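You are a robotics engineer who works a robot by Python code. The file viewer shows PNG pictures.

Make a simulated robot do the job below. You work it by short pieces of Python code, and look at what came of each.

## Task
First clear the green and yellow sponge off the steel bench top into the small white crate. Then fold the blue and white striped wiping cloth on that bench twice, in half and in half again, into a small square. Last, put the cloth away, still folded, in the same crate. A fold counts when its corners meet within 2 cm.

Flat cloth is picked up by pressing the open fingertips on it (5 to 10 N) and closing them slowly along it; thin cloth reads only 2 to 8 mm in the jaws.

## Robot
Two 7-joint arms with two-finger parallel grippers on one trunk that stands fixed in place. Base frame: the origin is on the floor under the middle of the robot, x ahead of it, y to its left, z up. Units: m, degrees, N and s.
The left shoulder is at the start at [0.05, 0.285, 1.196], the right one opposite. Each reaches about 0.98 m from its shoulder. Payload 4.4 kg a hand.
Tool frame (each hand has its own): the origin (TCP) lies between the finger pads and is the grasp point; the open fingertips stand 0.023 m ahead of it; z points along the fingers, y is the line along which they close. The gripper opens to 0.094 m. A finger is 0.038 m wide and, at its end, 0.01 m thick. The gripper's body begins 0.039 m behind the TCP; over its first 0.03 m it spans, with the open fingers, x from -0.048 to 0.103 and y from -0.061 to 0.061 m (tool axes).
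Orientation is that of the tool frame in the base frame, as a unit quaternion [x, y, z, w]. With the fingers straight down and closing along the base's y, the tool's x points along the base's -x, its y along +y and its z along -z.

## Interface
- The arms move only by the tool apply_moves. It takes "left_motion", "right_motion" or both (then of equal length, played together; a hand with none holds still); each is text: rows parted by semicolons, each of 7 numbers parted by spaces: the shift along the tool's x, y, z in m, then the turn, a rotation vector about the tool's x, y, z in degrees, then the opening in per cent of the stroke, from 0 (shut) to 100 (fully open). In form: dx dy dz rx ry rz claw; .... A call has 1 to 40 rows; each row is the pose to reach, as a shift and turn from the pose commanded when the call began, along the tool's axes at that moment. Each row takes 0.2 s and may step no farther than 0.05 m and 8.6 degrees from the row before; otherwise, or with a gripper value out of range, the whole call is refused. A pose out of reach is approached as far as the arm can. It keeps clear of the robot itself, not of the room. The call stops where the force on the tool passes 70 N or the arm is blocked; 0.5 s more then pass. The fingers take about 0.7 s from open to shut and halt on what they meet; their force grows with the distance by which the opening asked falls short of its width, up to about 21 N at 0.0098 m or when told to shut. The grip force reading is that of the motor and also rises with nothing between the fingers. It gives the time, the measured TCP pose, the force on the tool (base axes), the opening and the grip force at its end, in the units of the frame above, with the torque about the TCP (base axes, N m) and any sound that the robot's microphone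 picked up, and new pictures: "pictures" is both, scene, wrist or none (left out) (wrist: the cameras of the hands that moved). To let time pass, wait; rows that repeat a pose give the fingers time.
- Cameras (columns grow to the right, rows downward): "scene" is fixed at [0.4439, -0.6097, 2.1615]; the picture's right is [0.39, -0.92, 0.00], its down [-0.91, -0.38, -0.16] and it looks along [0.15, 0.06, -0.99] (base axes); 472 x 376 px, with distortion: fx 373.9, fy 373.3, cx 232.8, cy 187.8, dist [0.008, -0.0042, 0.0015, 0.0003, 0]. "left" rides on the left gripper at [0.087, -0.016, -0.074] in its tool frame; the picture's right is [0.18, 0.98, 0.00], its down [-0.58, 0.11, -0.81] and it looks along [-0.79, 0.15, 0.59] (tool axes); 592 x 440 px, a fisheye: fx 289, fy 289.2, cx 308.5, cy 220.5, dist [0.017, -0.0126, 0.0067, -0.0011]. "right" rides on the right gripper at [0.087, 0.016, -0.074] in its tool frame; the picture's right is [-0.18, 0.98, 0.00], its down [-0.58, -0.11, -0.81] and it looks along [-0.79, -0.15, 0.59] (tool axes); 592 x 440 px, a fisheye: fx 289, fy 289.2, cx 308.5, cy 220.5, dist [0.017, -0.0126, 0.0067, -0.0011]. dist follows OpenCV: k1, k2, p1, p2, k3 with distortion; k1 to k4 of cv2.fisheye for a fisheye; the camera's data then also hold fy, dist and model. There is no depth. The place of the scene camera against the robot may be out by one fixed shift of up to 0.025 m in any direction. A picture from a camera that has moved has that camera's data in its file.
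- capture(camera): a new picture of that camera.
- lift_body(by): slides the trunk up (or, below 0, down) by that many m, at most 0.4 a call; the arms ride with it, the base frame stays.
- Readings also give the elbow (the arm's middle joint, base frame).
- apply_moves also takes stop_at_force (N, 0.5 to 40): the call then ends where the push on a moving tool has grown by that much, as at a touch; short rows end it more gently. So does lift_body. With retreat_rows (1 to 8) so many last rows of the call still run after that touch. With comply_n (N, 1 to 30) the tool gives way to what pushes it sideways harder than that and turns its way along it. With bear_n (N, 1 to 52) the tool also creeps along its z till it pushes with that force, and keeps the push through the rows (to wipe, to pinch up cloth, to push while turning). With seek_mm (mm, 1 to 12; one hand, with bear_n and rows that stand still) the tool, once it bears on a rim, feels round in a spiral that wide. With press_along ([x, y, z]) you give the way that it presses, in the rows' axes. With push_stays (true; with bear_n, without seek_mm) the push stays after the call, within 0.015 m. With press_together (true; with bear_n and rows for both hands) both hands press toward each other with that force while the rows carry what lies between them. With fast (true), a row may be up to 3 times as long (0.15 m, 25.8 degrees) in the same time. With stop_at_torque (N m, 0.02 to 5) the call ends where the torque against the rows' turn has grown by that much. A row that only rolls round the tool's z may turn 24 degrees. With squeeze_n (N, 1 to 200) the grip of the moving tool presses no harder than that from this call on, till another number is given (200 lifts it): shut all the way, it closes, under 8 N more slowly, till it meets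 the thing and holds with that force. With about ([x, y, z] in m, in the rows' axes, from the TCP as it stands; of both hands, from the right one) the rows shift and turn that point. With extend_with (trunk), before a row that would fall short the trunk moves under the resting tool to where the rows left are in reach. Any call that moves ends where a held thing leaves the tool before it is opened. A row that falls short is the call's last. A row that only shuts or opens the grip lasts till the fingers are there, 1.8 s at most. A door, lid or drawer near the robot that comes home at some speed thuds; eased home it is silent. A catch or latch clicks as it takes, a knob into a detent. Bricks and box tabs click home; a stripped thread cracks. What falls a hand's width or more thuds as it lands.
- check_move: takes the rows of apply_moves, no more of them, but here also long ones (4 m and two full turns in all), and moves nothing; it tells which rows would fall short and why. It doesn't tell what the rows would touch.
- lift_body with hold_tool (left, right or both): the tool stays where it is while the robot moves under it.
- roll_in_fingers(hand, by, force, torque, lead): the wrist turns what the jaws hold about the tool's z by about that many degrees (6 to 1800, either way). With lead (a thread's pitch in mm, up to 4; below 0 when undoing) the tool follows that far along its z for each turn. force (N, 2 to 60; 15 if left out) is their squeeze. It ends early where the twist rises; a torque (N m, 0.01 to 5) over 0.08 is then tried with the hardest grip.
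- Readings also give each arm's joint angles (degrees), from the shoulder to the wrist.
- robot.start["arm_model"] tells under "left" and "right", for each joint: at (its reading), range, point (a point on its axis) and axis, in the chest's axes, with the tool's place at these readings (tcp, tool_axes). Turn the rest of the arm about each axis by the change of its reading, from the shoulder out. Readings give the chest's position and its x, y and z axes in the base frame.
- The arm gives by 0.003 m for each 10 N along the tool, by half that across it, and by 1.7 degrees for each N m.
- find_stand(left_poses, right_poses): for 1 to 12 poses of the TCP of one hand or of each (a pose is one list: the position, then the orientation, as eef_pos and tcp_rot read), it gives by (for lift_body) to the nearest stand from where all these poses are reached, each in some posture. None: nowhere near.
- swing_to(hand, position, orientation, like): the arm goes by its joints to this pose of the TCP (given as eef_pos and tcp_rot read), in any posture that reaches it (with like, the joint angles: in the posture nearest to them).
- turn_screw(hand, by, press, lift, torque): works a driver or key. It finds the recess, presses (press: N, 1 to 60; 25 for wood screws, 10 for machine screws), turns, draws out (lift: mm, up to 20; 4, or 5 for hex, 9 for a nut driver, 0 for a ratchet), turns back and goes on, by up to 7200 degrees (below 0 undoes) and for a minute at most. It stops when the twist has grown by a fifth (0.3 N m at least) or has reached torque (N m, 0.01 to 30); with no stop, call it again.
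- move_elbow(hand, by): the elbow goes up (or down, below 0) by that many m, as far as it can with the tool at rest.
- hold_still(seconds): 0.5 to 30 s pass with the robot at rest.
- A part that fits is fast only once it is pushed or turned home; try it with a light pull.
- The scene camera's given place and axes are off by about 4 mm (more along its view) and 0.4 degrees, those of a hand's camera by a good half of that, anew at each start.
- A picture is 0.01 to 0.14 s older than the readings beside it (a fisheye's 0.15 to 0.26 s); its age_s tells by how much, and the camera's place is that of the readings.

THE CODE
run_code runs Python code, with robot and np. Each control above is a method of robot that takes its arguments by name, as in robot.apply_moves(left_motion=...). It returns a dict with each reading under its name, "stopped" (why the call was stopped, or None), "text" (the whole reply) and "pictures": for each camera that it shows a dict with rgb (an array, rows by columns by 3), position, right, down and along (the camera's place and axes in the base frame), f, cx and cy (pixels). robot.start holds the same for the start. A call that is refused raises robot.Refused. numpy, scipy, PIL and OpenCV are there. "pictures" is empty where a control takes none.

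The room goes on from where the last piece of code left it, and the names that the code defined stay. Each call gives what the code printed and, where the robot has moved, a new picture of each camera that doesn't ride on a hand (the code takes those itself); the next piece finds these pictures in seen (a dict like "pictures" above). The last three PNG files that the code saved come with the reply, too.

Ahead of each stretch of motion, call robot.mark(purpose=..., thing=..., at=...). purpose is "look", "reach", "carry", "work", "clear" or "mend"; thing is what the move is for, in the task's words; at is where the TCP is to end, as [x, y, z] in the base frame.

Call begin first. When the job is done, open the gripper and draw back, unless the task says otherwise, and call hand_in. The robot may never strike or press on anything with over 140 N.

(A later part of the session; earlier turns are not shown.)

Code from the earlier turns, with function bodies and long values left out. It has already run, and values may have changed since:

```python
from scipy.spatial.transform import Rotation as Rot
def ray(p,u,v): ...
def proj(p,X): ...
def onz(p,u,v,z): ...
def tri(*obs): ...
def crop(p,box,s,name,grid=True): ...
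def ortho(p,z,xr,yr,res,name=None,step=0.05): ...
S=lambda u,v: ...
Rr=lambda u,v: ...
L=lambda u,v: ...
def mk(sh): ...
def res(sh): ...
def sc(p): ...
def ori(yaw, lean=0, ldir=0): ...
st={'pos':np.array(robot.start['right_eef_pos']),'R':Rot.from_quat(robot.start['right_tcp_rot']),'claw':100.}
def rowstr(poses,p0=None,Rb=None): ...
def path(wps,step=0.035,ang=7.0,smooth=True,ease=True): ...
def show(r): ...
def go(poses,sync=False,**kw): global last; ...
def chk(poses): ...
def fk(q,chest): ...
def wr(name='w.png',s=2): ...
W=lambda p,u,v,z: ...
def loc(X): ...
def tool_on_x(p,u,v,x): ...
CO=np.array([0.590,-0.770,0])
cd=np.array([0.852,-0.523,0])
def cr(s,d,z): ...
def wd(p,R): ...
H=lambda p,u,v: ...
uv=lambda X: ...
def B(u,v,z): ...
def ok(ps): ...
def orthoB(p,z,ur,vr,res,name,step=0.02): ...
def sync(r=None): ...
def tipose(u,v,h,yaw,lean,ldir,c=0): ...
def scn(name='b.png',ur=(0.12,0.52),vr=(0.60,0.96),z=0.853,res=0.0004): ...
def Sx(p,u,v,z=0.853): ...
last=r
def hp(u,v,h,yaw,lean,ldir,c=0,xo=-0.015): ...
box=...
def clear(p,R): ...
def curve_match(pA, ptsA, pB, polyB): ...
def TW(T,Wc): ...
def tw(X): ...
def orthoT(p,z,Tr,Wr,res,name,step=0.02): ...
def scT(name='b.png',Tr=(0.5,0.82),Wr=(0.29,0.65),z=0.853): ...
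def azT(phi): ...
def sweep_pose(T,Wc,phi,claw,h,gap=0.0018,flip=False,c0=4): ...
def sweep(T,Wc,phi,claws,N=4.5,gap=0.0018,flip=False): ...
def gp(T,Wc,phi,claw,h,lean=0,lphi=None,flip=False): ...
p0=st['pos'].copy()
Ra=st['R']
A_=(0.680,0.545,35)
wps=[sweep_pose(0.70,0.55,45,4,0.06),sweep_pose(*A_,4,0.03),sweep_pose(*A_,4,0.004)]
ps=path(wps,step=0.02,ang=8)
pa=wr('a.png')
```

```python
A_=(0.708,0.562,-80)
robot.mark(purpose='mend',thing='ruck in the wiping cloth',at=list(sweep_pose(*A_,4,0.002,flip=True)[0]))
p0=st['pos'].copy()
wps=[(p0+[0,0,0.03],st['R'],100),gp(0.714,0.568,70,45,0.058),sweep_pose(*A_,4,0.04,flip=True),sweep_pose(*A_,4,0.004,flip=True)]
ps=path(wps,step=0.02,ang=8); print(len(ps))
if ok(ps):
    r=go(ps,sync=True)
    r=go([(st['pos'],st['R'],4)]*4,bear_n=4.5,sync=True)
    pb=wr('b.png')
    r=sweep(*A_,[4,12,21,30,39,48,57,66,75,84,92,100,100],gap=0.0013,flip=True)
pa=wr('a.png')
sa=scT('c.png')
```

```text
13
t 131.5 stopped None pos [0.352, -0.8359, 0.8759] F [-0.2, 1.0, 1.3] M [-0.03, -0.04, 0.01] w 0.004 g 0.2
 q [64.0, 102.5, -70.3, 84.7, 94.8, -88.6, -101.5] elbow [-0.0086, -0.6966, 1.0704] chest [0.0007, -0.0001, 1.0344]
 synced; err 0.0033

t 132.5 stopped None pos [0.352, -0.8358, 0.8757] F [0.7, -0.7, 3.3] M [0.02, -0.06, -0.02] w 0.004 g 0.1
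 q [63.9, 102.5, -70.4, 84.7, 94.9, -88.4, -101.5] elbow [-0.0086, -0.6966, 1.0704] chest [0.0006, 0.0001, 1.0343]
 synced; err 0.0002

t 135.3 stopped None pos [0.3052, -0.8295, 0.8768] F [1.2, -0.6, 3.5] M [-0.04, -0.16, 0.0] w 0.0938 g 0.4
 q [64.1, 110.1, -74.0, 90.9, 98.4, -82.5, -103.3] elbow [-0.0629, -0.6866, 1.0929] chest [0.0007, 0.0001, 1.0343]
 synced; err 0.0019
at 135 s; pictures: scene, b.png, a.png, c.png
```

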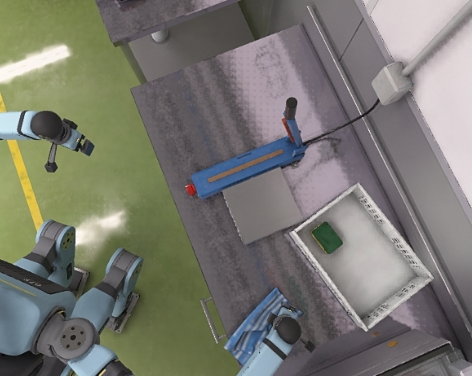

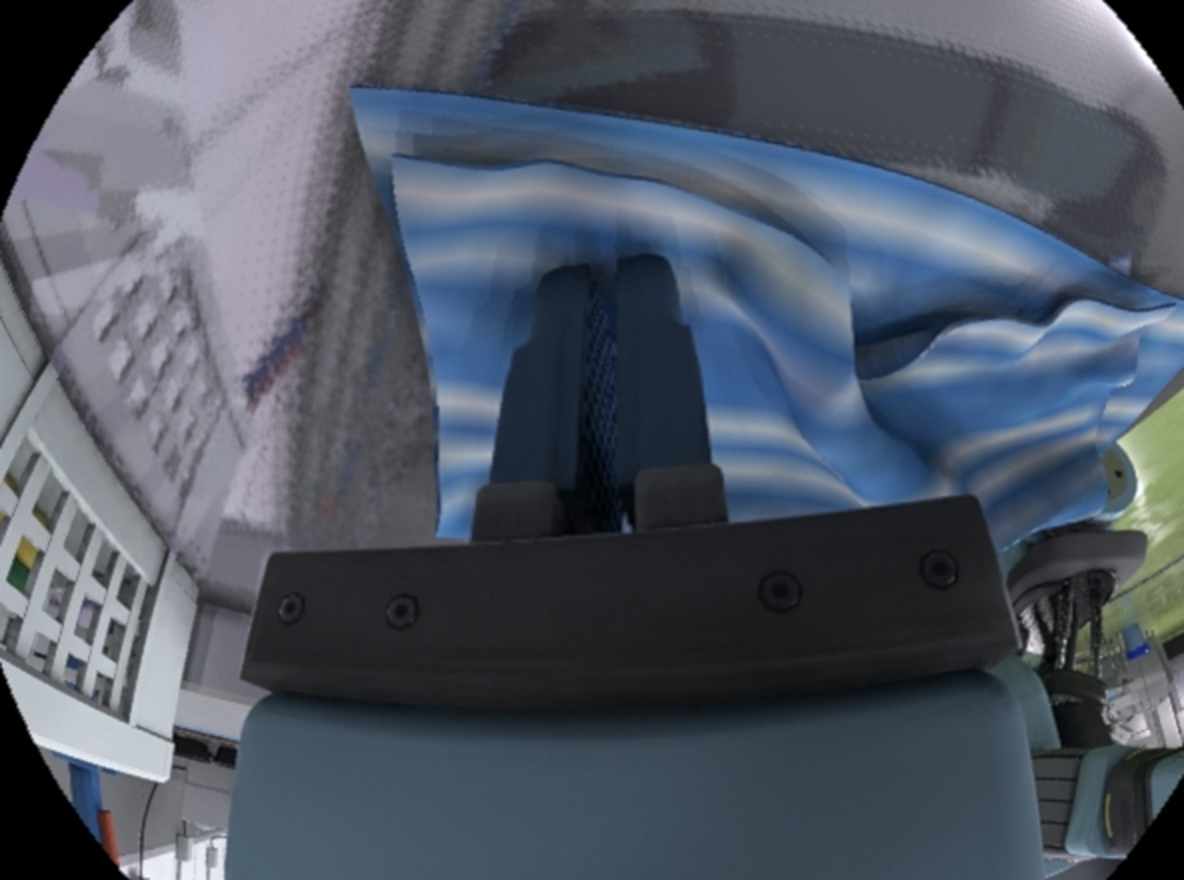

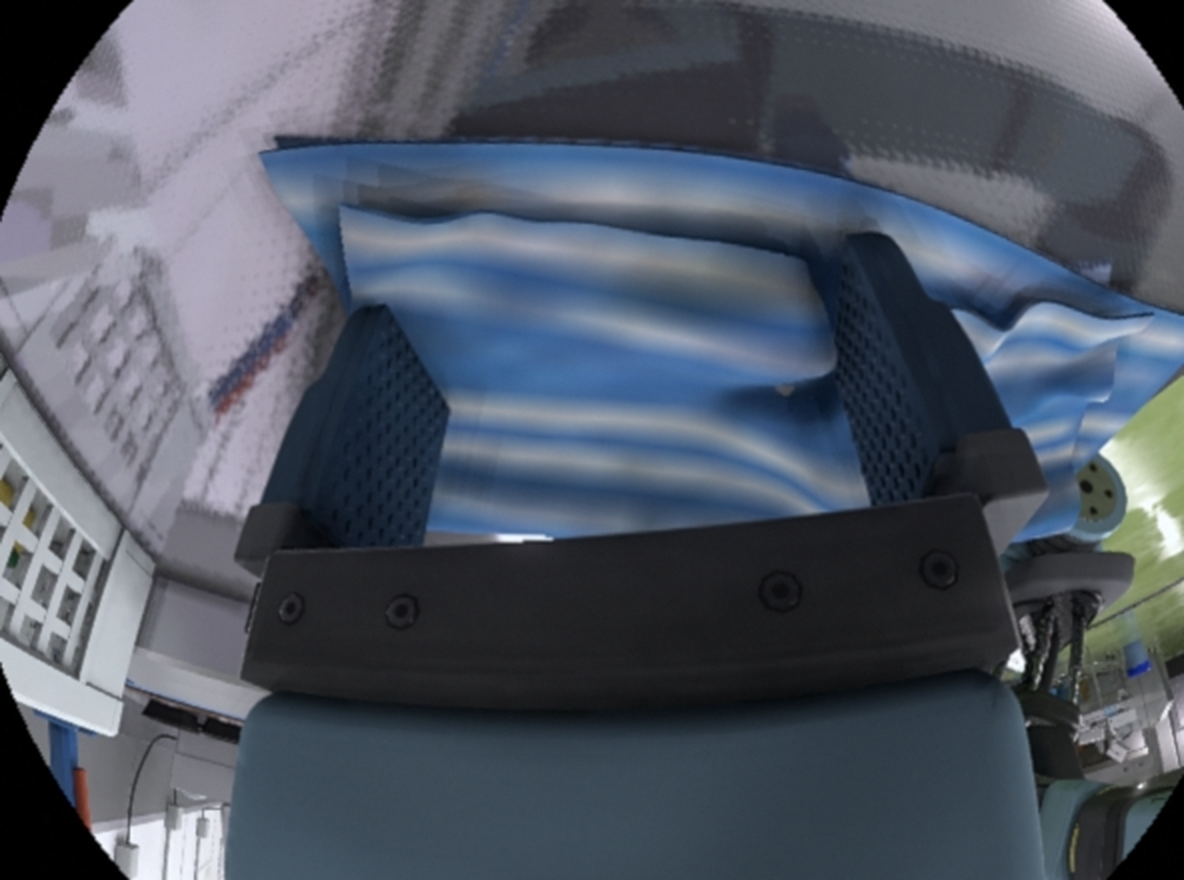

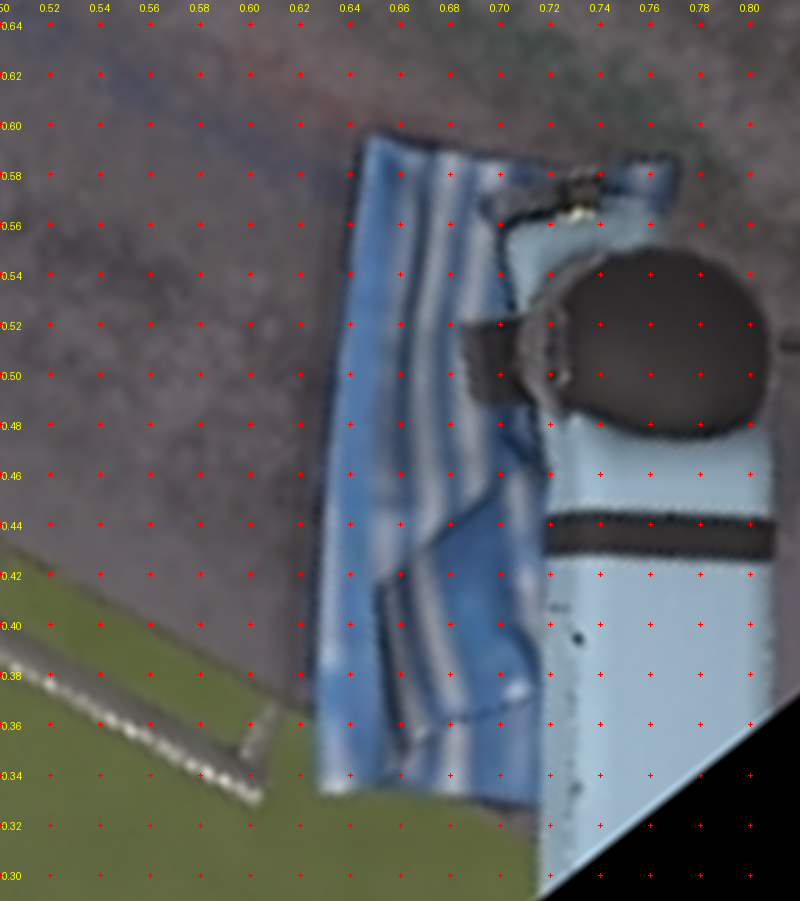

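```python
robot.mark(purpose='mend',thing='near corner of the wiping cloth',at=list(gp(0.725,0.39,0,50,0.003)[0]))
p0=st['pos'].copy()
wps=[(p0+[0,0,0.035],st['R'],100),gp(0.712,0.46,55,80,0.07),gp(0.715,0.39,0,55,0.055)]
ps=path(wps,step=0.022,ang=8); print(len(ps))
if ok(ps):
    r=go(ps,sync=True); print(uv(r['right_elbow']))
pprev=pa
pa=wr('a.png'); sa=scT()
orthoT(pa,0.853,(0.60,0.80),(0.31,0.61),0.0003,'c.png',step=0.01)
```

```text
16
t 139.2 stopped None pos [0.1821, -0.7951, 0.9269] F [0.2, -0.2, -0.9] M [-0.02, 0.02, 0.02] w 0.0567 g 0.0
 q [63.1, 129.3, -74.9, 105.2, 104.5, -80.2, -7.1] elbow [-0.1707, -0.6186, 1.1571] chest [0.0003, -0.0006, 1.0378]
 synced; err 0.0024

(0.5581, 0.3167, 1.1571)
at 139 s; pictures: scene, a.png, b.png, c.png
```

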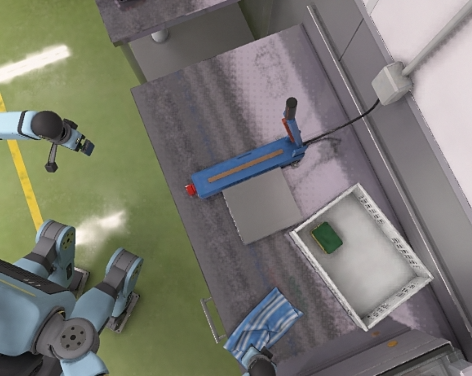

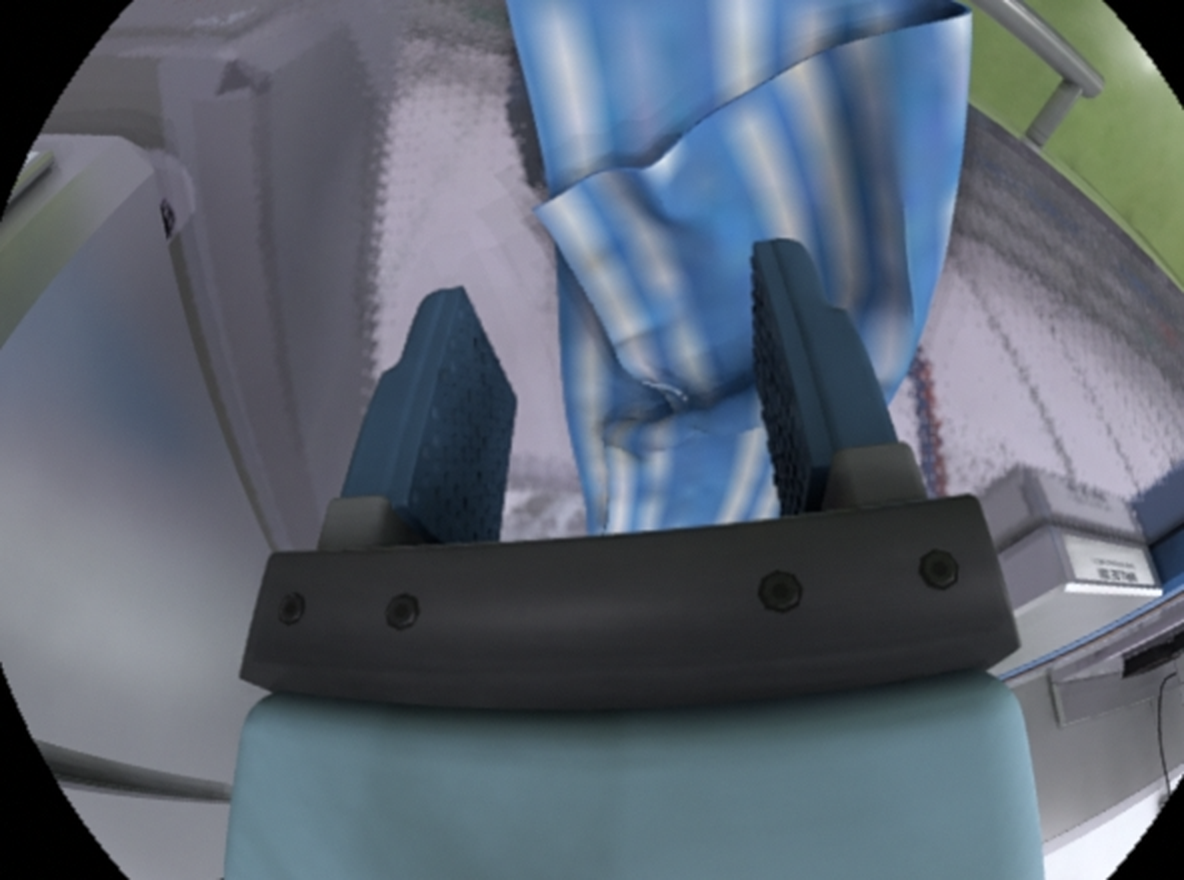

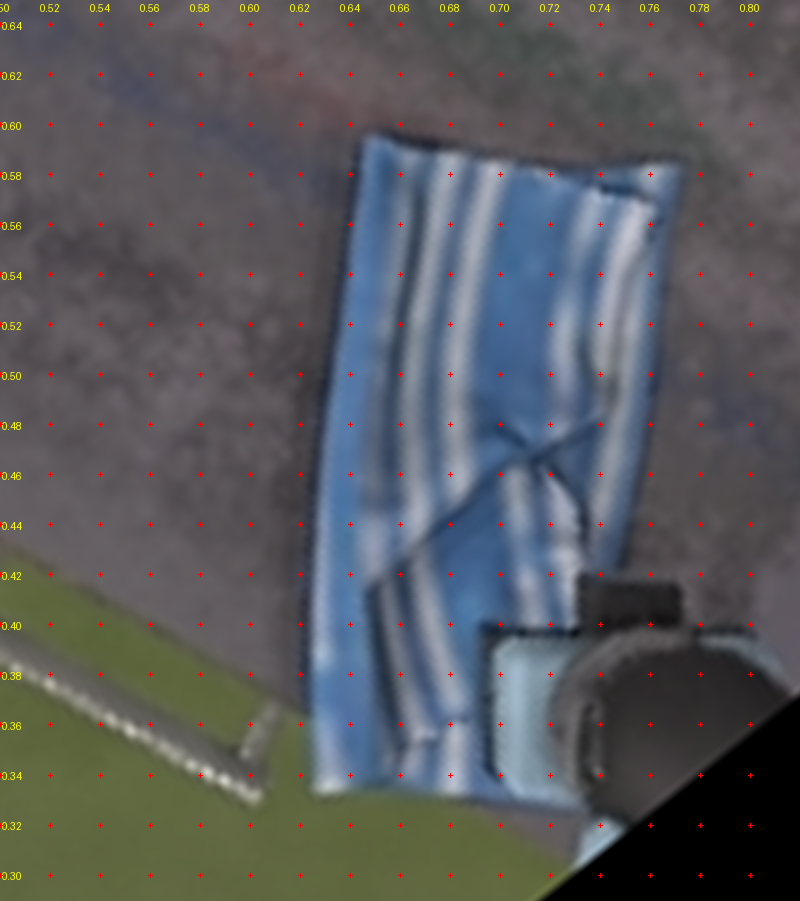

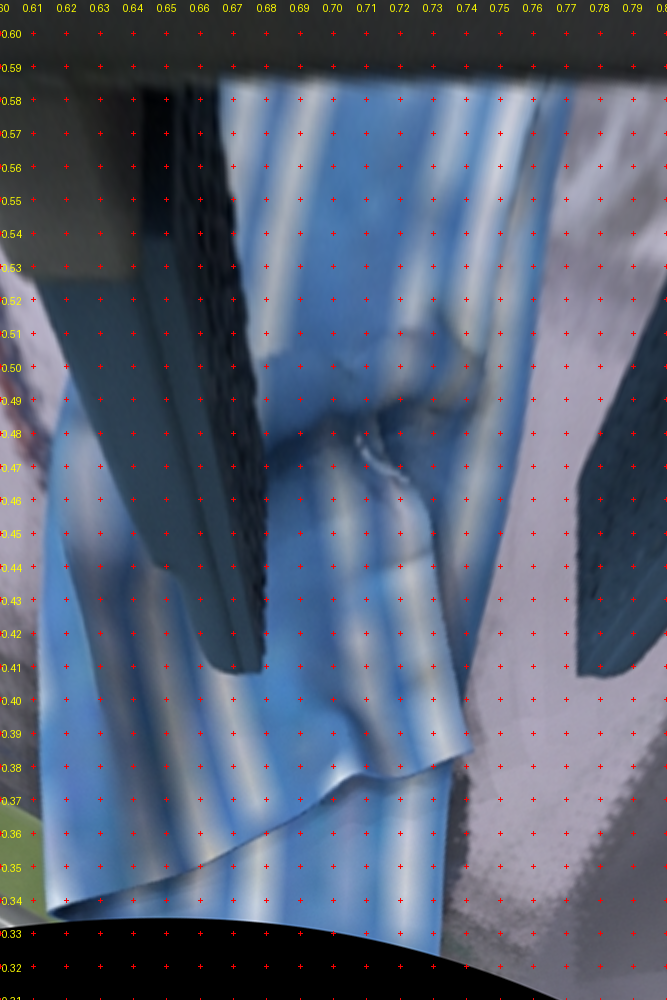

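```python
robot.mark(purpose='mend',thing='ruck in the wiping cloth',at=list(gp(0.705,0.470,-85,57,0.002,flip=True)[0]))
wps=[gp(0.710,0.44,50,57,0.06),gp(0.705,0.470,95,57,0.04),gp(0.705,0.470,95,57,0.004)]
ps=path(wps,step=0.022,ang=8); print(len(ps))
def share(r):
    R=Rot.from_quat(r['right_tcp_rot']); F=R.inv().apply(r['right_wrist_force']); M=R.inv().apply(r['right_moment'])
    y=(M[0]+0.023*F[1])/F[2]; x=(-M[1]+0.023*F[0])/F[2]
    print('F tool',F.round(2),'centre of load x,y',round(x,4),round(y,4),'half span',round(r['right_width']/2+0.0045,4),'y axis phi',round((np.degrees(np.arctan2(*R.apply([0,1,0])[[1,0]]))-azT(0)+180)%360-180))
    return y
if ok(ps):
    r=go(ps,sync=True)
    r=go([(st['pos'],st['R'],57)]*6,bear_n=9,sync=True); share(r)
pa=wr('a.png')
```

```text
15
t 142.5 stopped None pos [0.2637, -0.8072, 0.8797] F [0.6, 0.7, 0.3] M [-0.01, -0.03, 0.02] w 0.0537 g 0.0
 q [66.8, 117.1, -77.7, 99.0, 99.3, -79.9, -97.2] elbow [-0.1066, -0.668, 1.1072] chest [-0.0002, -0.0, 1.036]
 synced; err 0.0026

t 143.9 stopped None pos [0.2625, -0.8051, 0.8751] F [0.2, -1.1, 8.6] M [-0.05, 0.07, 0.03] w 0.0537 g 0.1
 q [66.6, 116.9, -78.3, 99.1, 99.0, -79.1, -96.9] elbow [-0.1083, -0.6683, 1.1095] chest [0.0004, 0.0014, 1.0358]
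 synced; err 0.0052

F tool [ 1.04 -0.4  -8.6 ] centre of load x,y 0.0044 0.008 half span 0.0313 y axis phi -85
at 144 s; pictures: scene, a.png
```

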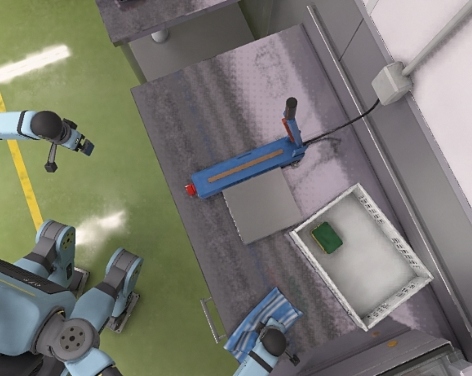

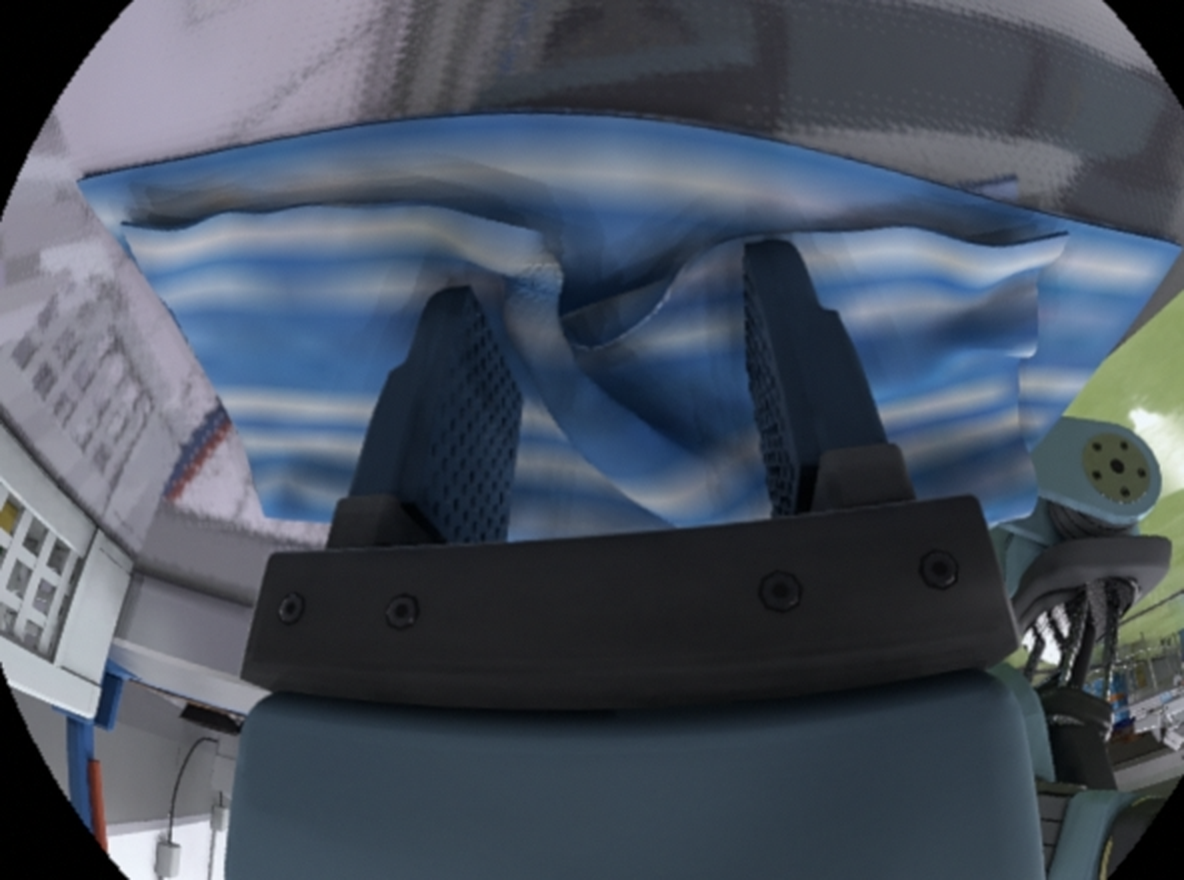

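```python
def spread(claws,keep,N=9,tilt=0.0):
    # keep=+1: +y finger stays, -1: -y finger stays, 0: symmetric
    p0=st['pos'].copy(); Ra=st['R']; c0=st['claw']; yv=Ra.apply([0,1,0]); yv[2]=0
    Rn=Ra*Rot.from_rotvec([np.radians(tilt),0,0])
    rows=[(p0-keep*yv*0.047*(c-c0)/100,Rn,c) for c in claws]
    r=go(rows,bear_n=N,sync=True); share(r); return r
p_before=pa
r=spread([61,65,69,72,72],+1)
pa=wr('a.png')
orthoT(p_before,0.854,(0.64,0.80),(0.30,0.62),0.00035,'b.png',step=0.01)
orthoT(pa,0.854,(0.64,0.80),(0.30,0.62),0.00035,'c.png',step=0.01)
```

```text
t 145.1 stopped None pos [0.2697, -0.8067, 0.8767] F [-2.2, 0.0, 8.2] M [0.0, 0.25, -0.01] w 0.0677 g 0.1
 q [66.4, 116.1, -77.8, 98.6, 98.8, -79.4, -96.5] elbow [-0.1006, -0.6693, 1.1062] chest [0.0003, 0.0014, 1.0358]
 synced; err 0.0016

F tool [ 0.42  2.15 -8.2 ] centre of load x,y 0.0045 0.0239 half span 0.0383 y axis phi -85
at 145 s; pictures: scene, a.png, b.png, c.png
```

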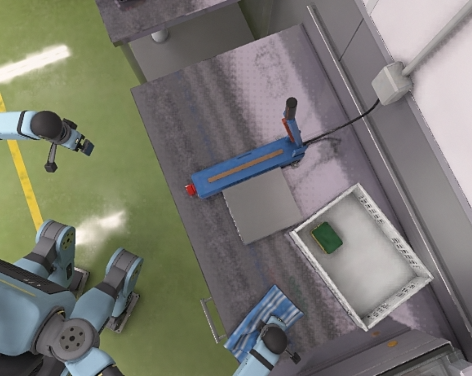

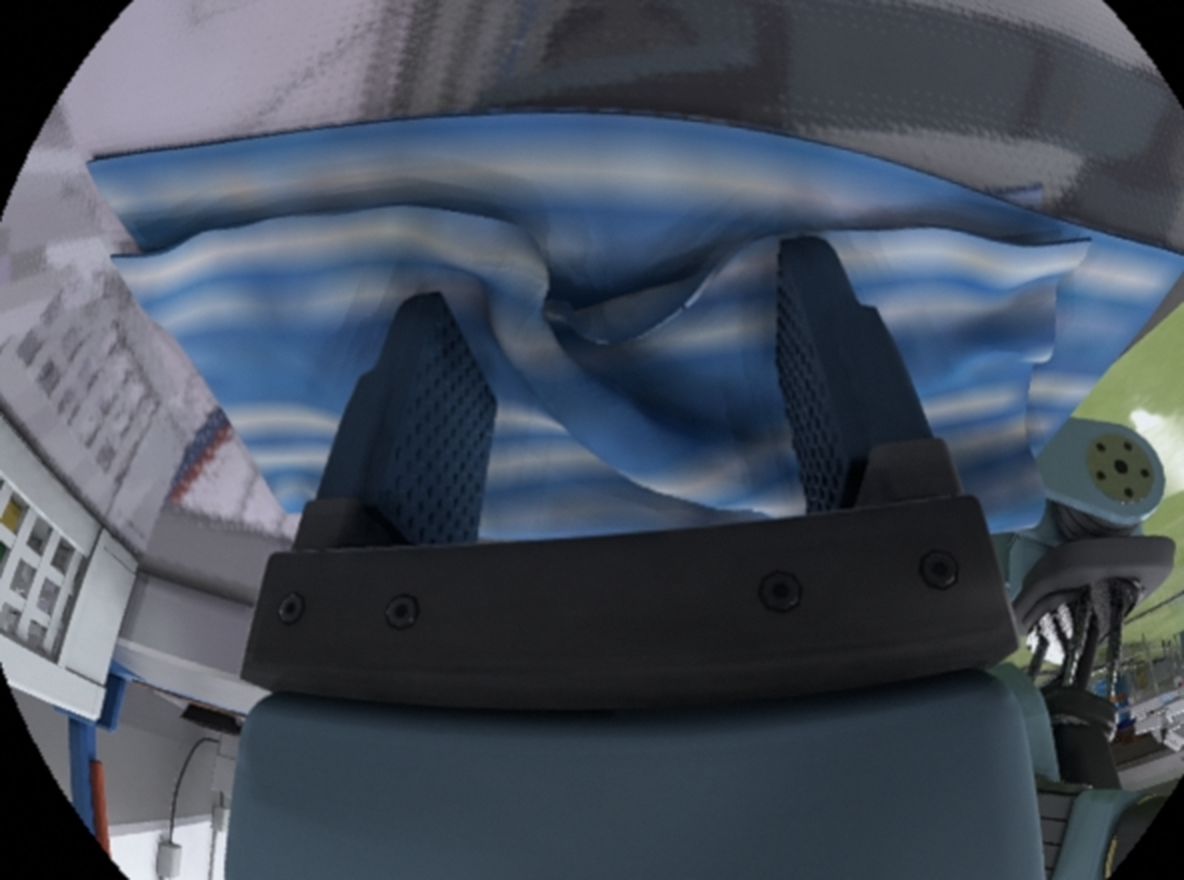

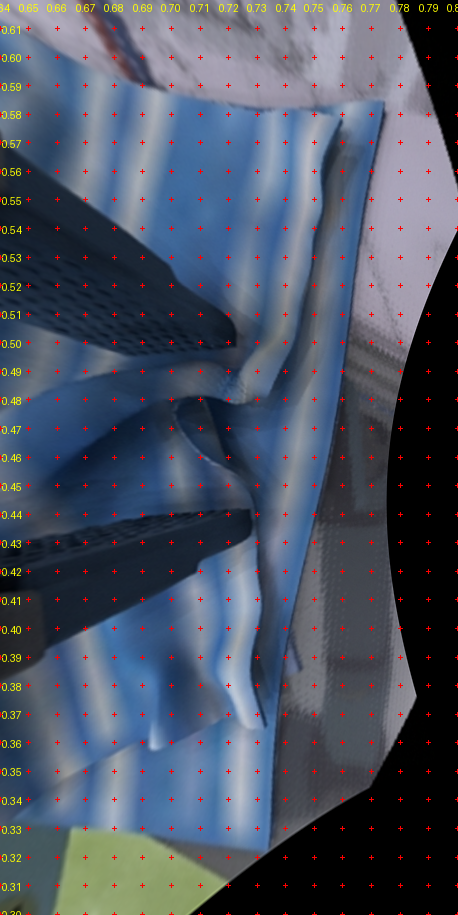

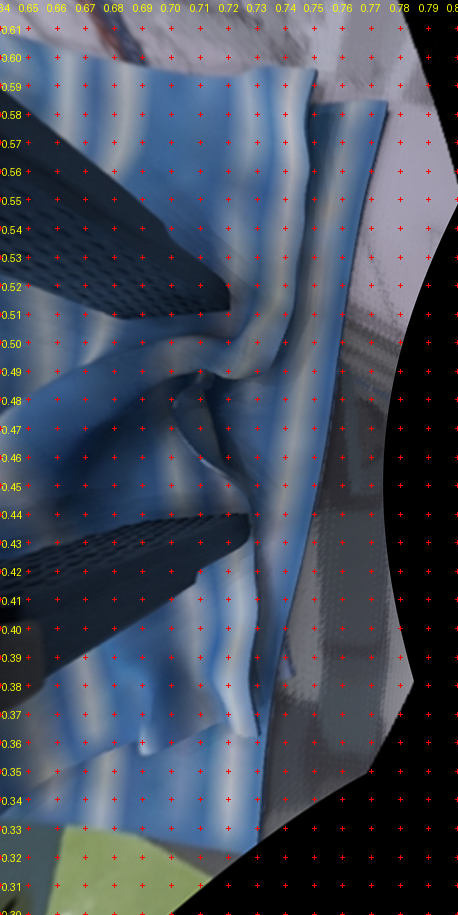

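```python
r=spread([72,72,72],-1,tilt=-0.7)
```

```text
t 145.9 stopped None pos [0.2698, -0.8069, 0.8767] F [-1.6, 0.8, 7.7] M [0.01, 0.07, -0.05] w 0.0671 g 0.0
 q [66.3, 115.9, -77.8, 98.3, 99.0, -79.7, -96.7] elbow [-0.0984, -0.6714, 1.107] chest [0.0002, 0.0015, 1.0358]
 synced; err 0.0002

F tool [-0.52  1.73 -7.69] centre of load x,y 0.002 0.004 half span 0.0381 y axis phi -85
at 146 s; pictures: scene
```

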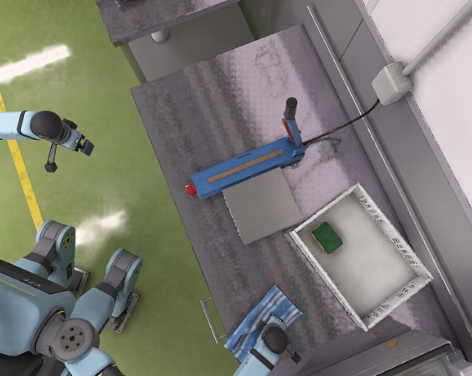

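```python
r=spread([72,72,77,82,87,92,96,100,100],-1,tilt=-0.55)
pa=wr('a.png')
orthoT(pa,0.854,(0.62,0.80),(0.30,0.62),0.00035,'c.png',step=0.01)
sa=scT()
```

```text
t 148.1 stopped None pos [0.258, -0.8036, 0.8753] F [1.5, -0.6, 7.9] M [-0.07, -0.31, 0.02] w 0.0939 g 0.2
 q [66.2, 117.5, -78.3, 99.6, 99.2, -79.2, -97.0] elbow [-0.1094, -0.6697, 1.1107] chest [0.0004, 0.0014, 1.0358]
 synced; err 0.002

F tool [ 0.31 -1.53 -7.91] centre of load x,y 0.0006 -0.0357 half span 0.0514 y axis phi -85
at 148 s; pictures: scene, a.png, c.png, b.png
```

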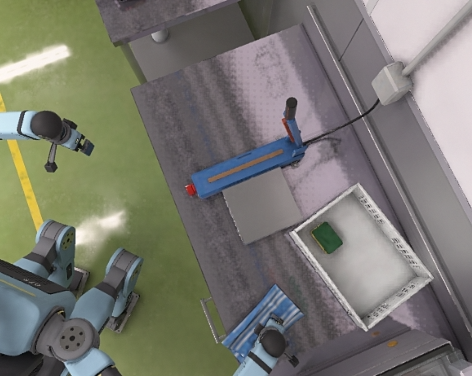

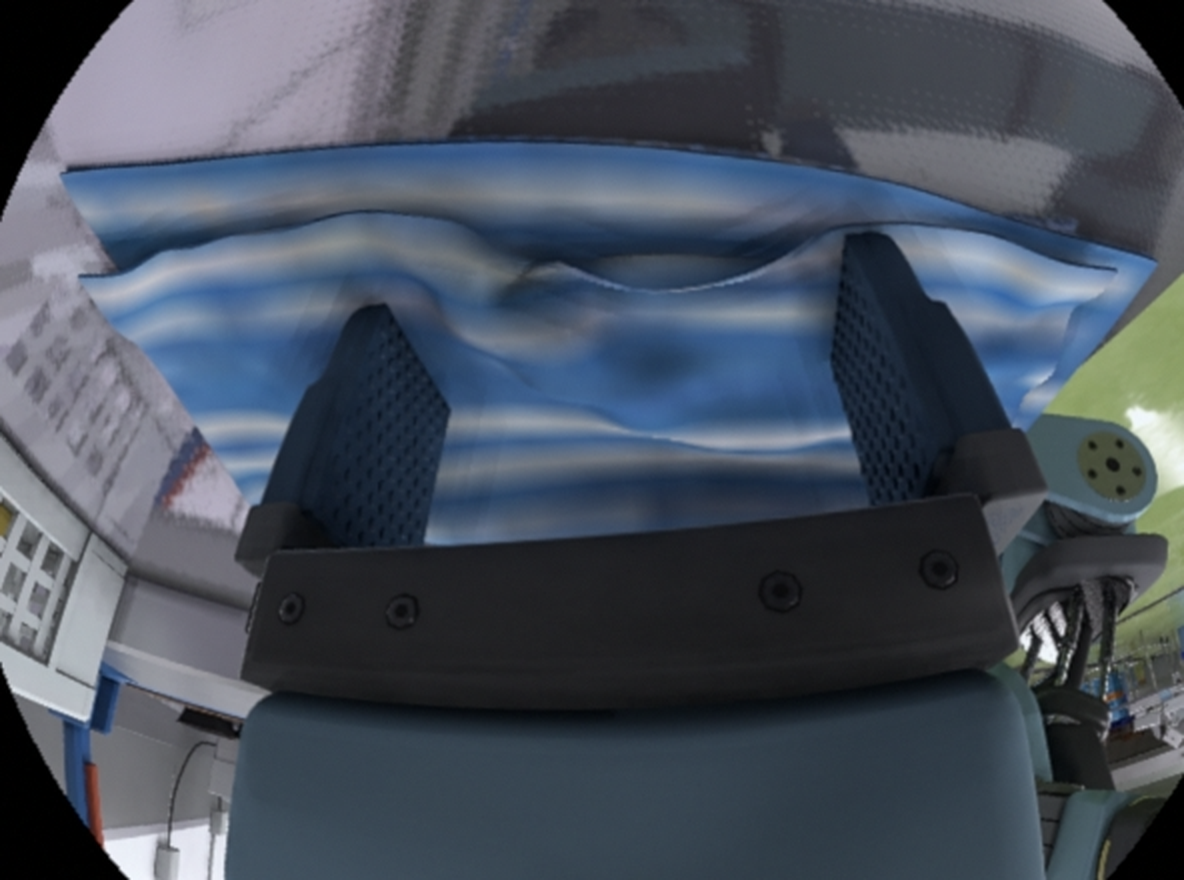

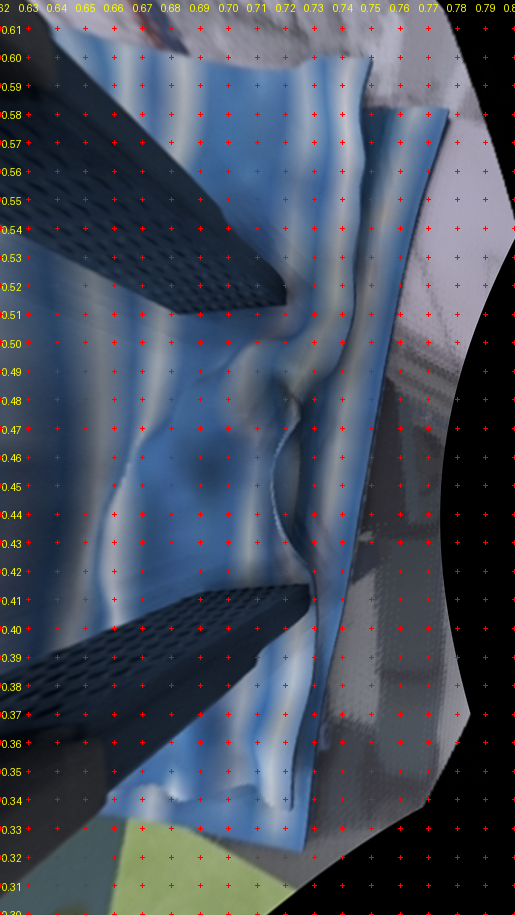

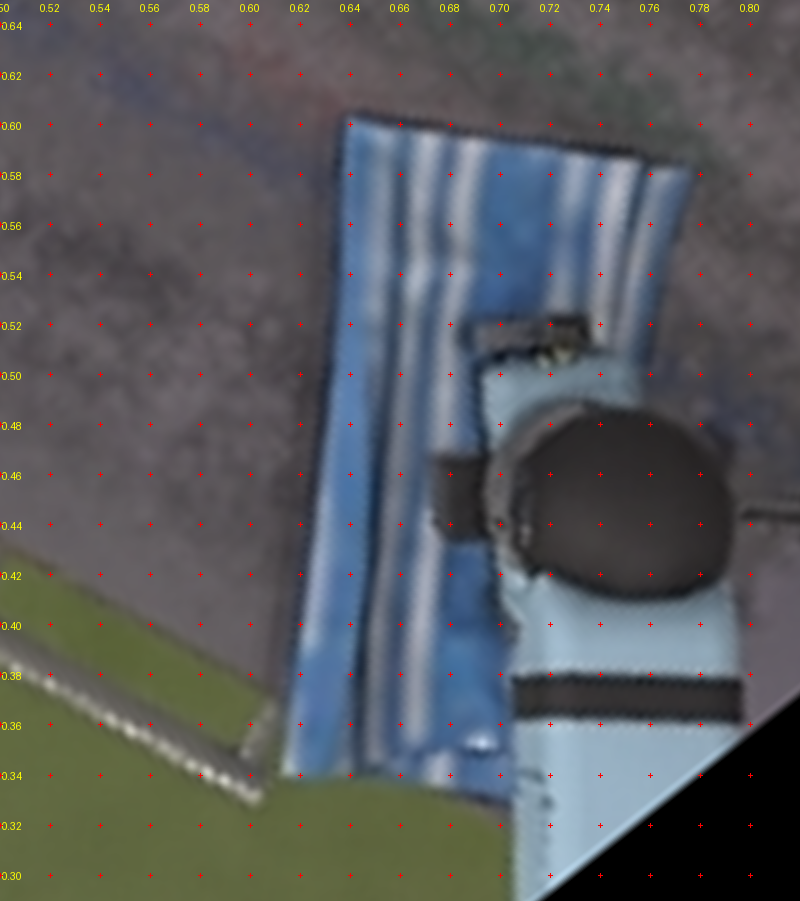

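```python
import inspect
pw=wr('a.png'); ps=scT('b.png')
orthoT(pw,0.853,(0.58,0.82),(0.29,0.65),0.0004,'c.png')
```

```text
at 148 s; pictures: a.png, b.png, c.png
```

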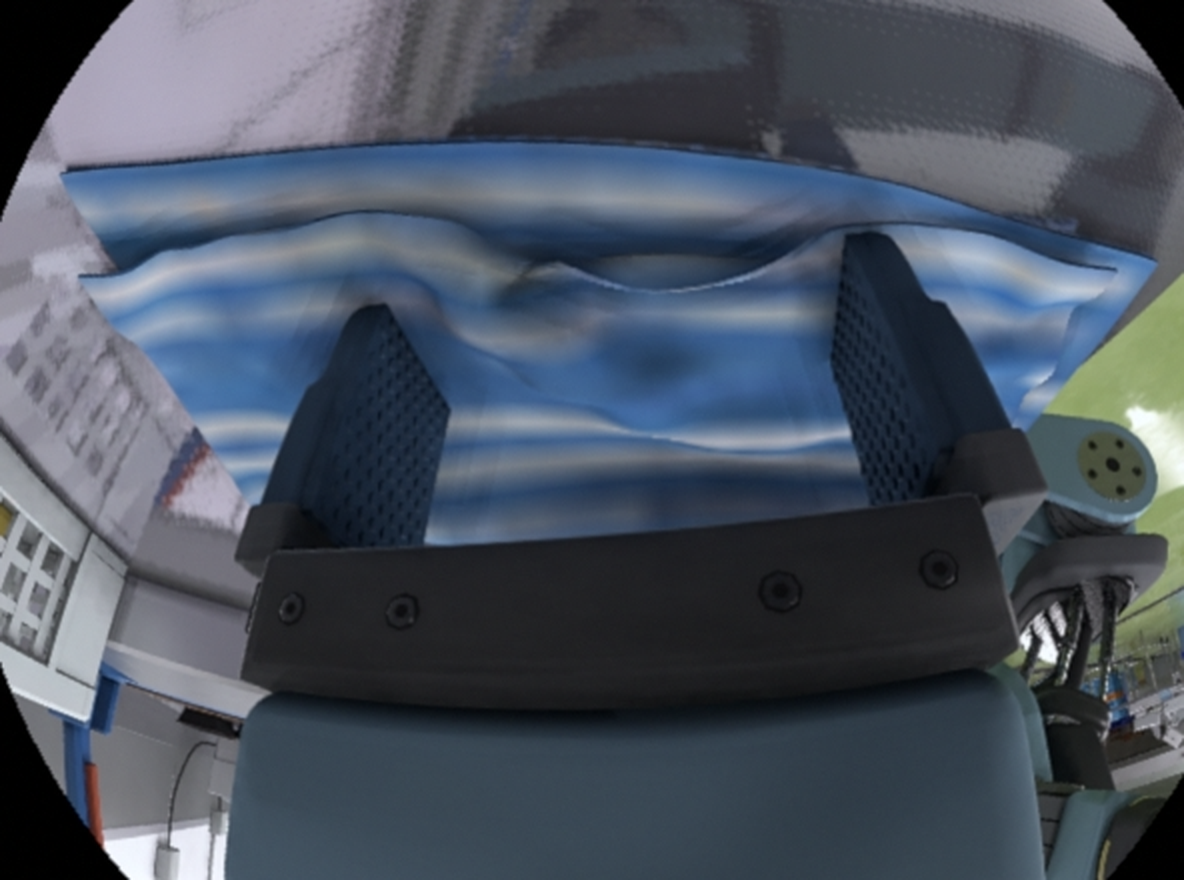

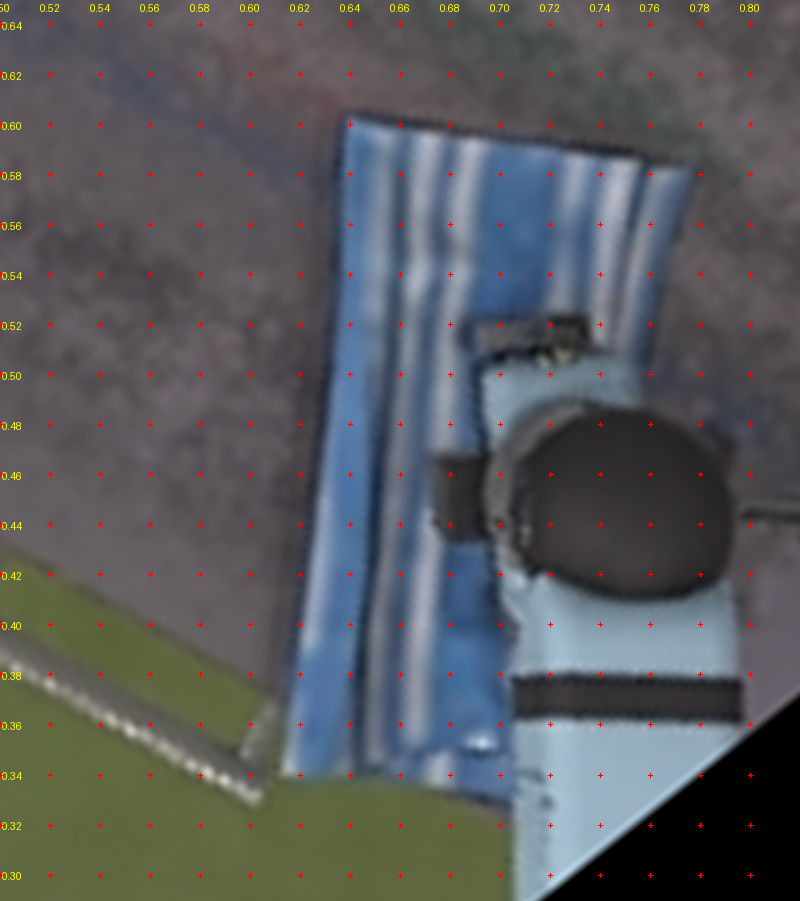

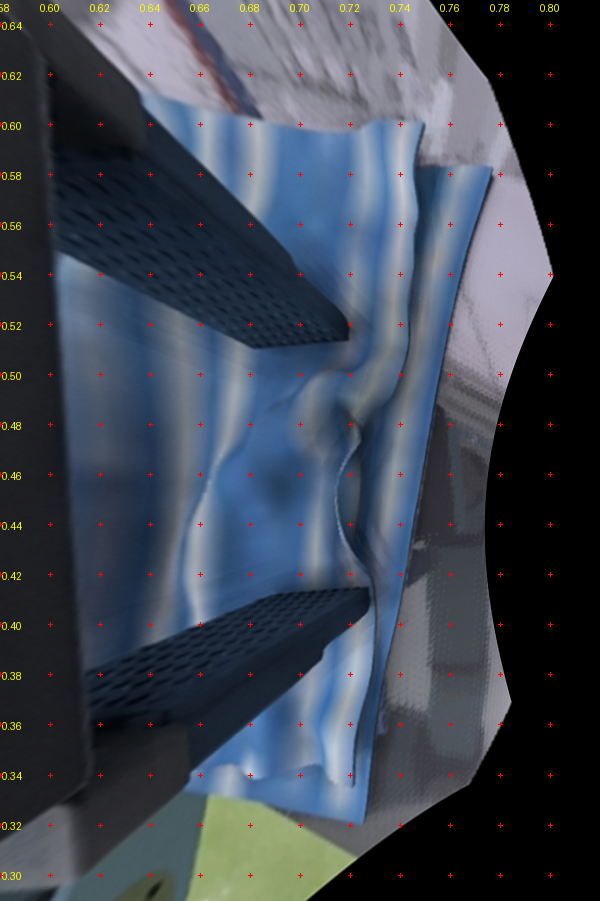

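```python
share(last)
print(tw(st['pos']))
p0=st['pos'].copy(); Ra=st['R']; yv=Ra.apply([0,1,0]); yv[2]=0
print('y in TW',np.array(tw(yv)))
# far finger is -y; keep it about in place while closing to 78 %
c=78
p1=p0-yv*0.047*(100-c)/100+yv*0.006
up=np.array([0,0,0.012])
robot.mark(purpose='work',thing='cloth: smooth the upper layer of the first fold',at=list(p0+yv*0.006))
ps=[(p0+up*0.7,Ra,100),((p0+p1)/2+up,Ra,89),(p1+up,Ra,c),(p1+up*0.5,Ra,c),(p1+up*0.15,Ra,c)]
print(ok(ps))
r=go(ps)
r=go([(st['pos'],st['R'],c)]*3,bear_n=8,sync=True); share(r)
pw=wr('a.png')
```

```text
F tool [ 0.31 -1.53 -7.91] centre of load x,y 0.0006 -0.0357 half span 0.0514 y axis phi -85
(np.float64(0.7043), np.float64(0.4656), np.float64(0.8753))
y in TW [ 0.0892 -0.9962  0.    ]
True
t 149.3 stopped None pos [0.2599, -0.8049, 0.8743] F [-0.3, -0.4, 5.4] M [-0.07, -0.17, -0.02] w 0.0736 g 0.0
 q [65.8, 117.0, -77.8, 99.1, 99.2, -79.6, -96.9] elbow [-0.1074, -0.6665, 1.109] chest [0.0004, 0.0012, 1.0359]
t 150.1 stopped None pos [0.2599, -0.8049, 0.874] F [-0.5, -0.2, 7.8] M [-0.08, -0.18, -0.01] w 0.0735 g 0.0
 q [65.8, 117.0, -77.9, 99.2, 99.2, -79.3, -96.9] elbow [-0.1068, -0.67, 1.1105] chest [0.0003, 0.0013, 1.0358]
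 synced; err 0.0039

F tool [ 0.31  0.51 -7.8 ] centre of load x,y 0.0049 -0.0261 half span 0.0412 y axis phi -85
at 150 s; pictures: scene, a.png
```

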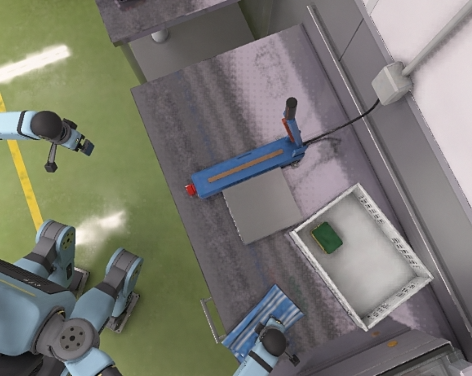

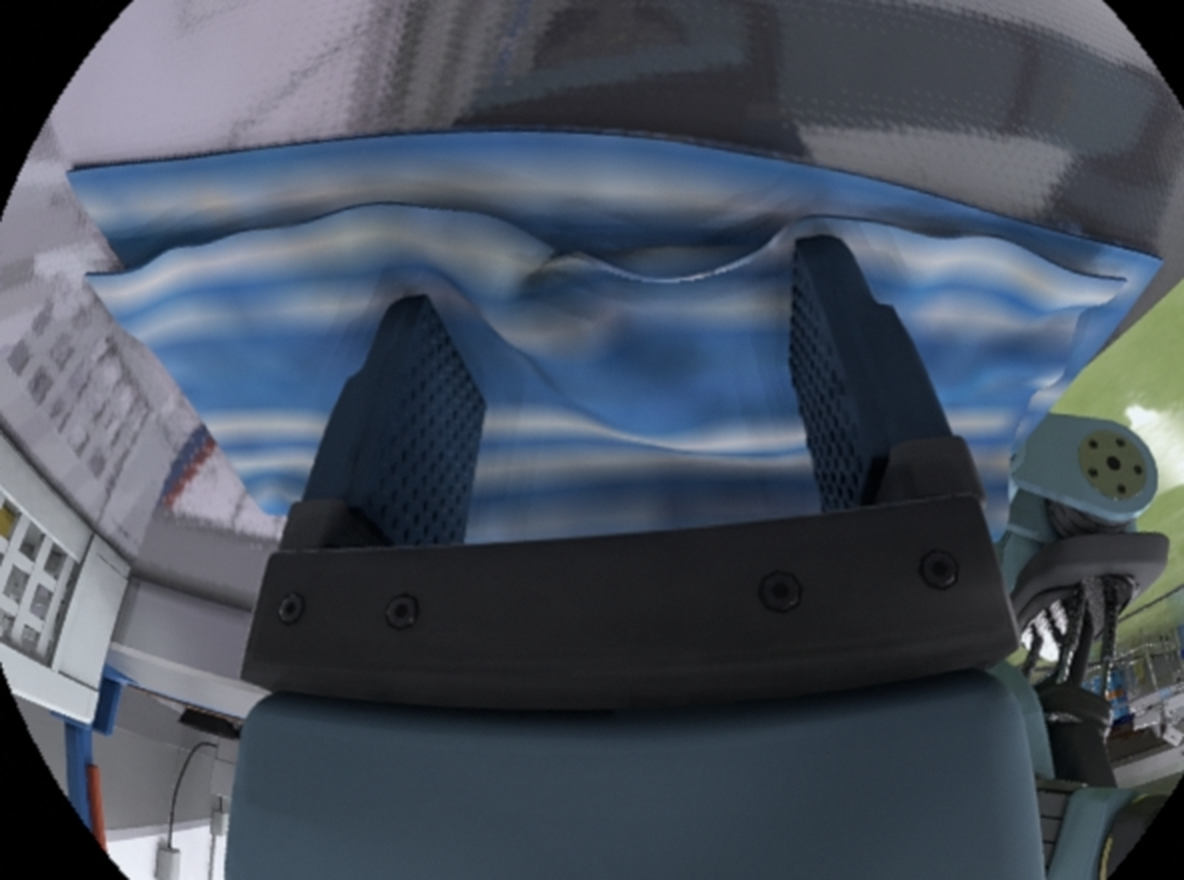

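```python
r=spread([83,89,95,100,100],keep=-1,N=8)
pw=wr('a.png'); orthoT(pw,0.853,(0.58,0.82),(0.29,0.65),0.0004,'c.png')
```

```text
t 151.3 stopped None pos [0.2523, -0.8021, 0.8764] F [1.7, -0.1, 8.5] M [-0.1, -0.23, 0.01] w 0.0937 g 0.1
 q [65.9, 118.3, -78.4, 100.1, 99.6, -78.9, -97.4] elbow [-0.1143, -0.6651, 1.1118] chest [0.0004, 0.0014, 1.0358]
 synced; err 0.0036

F tool [-0.24 -1.64 -8.51] centre of load x,y 0.0072 -0.0243 half span 0.0513 y axis phi -85
at 151 s; pictures: scene, a.png, c.png
```

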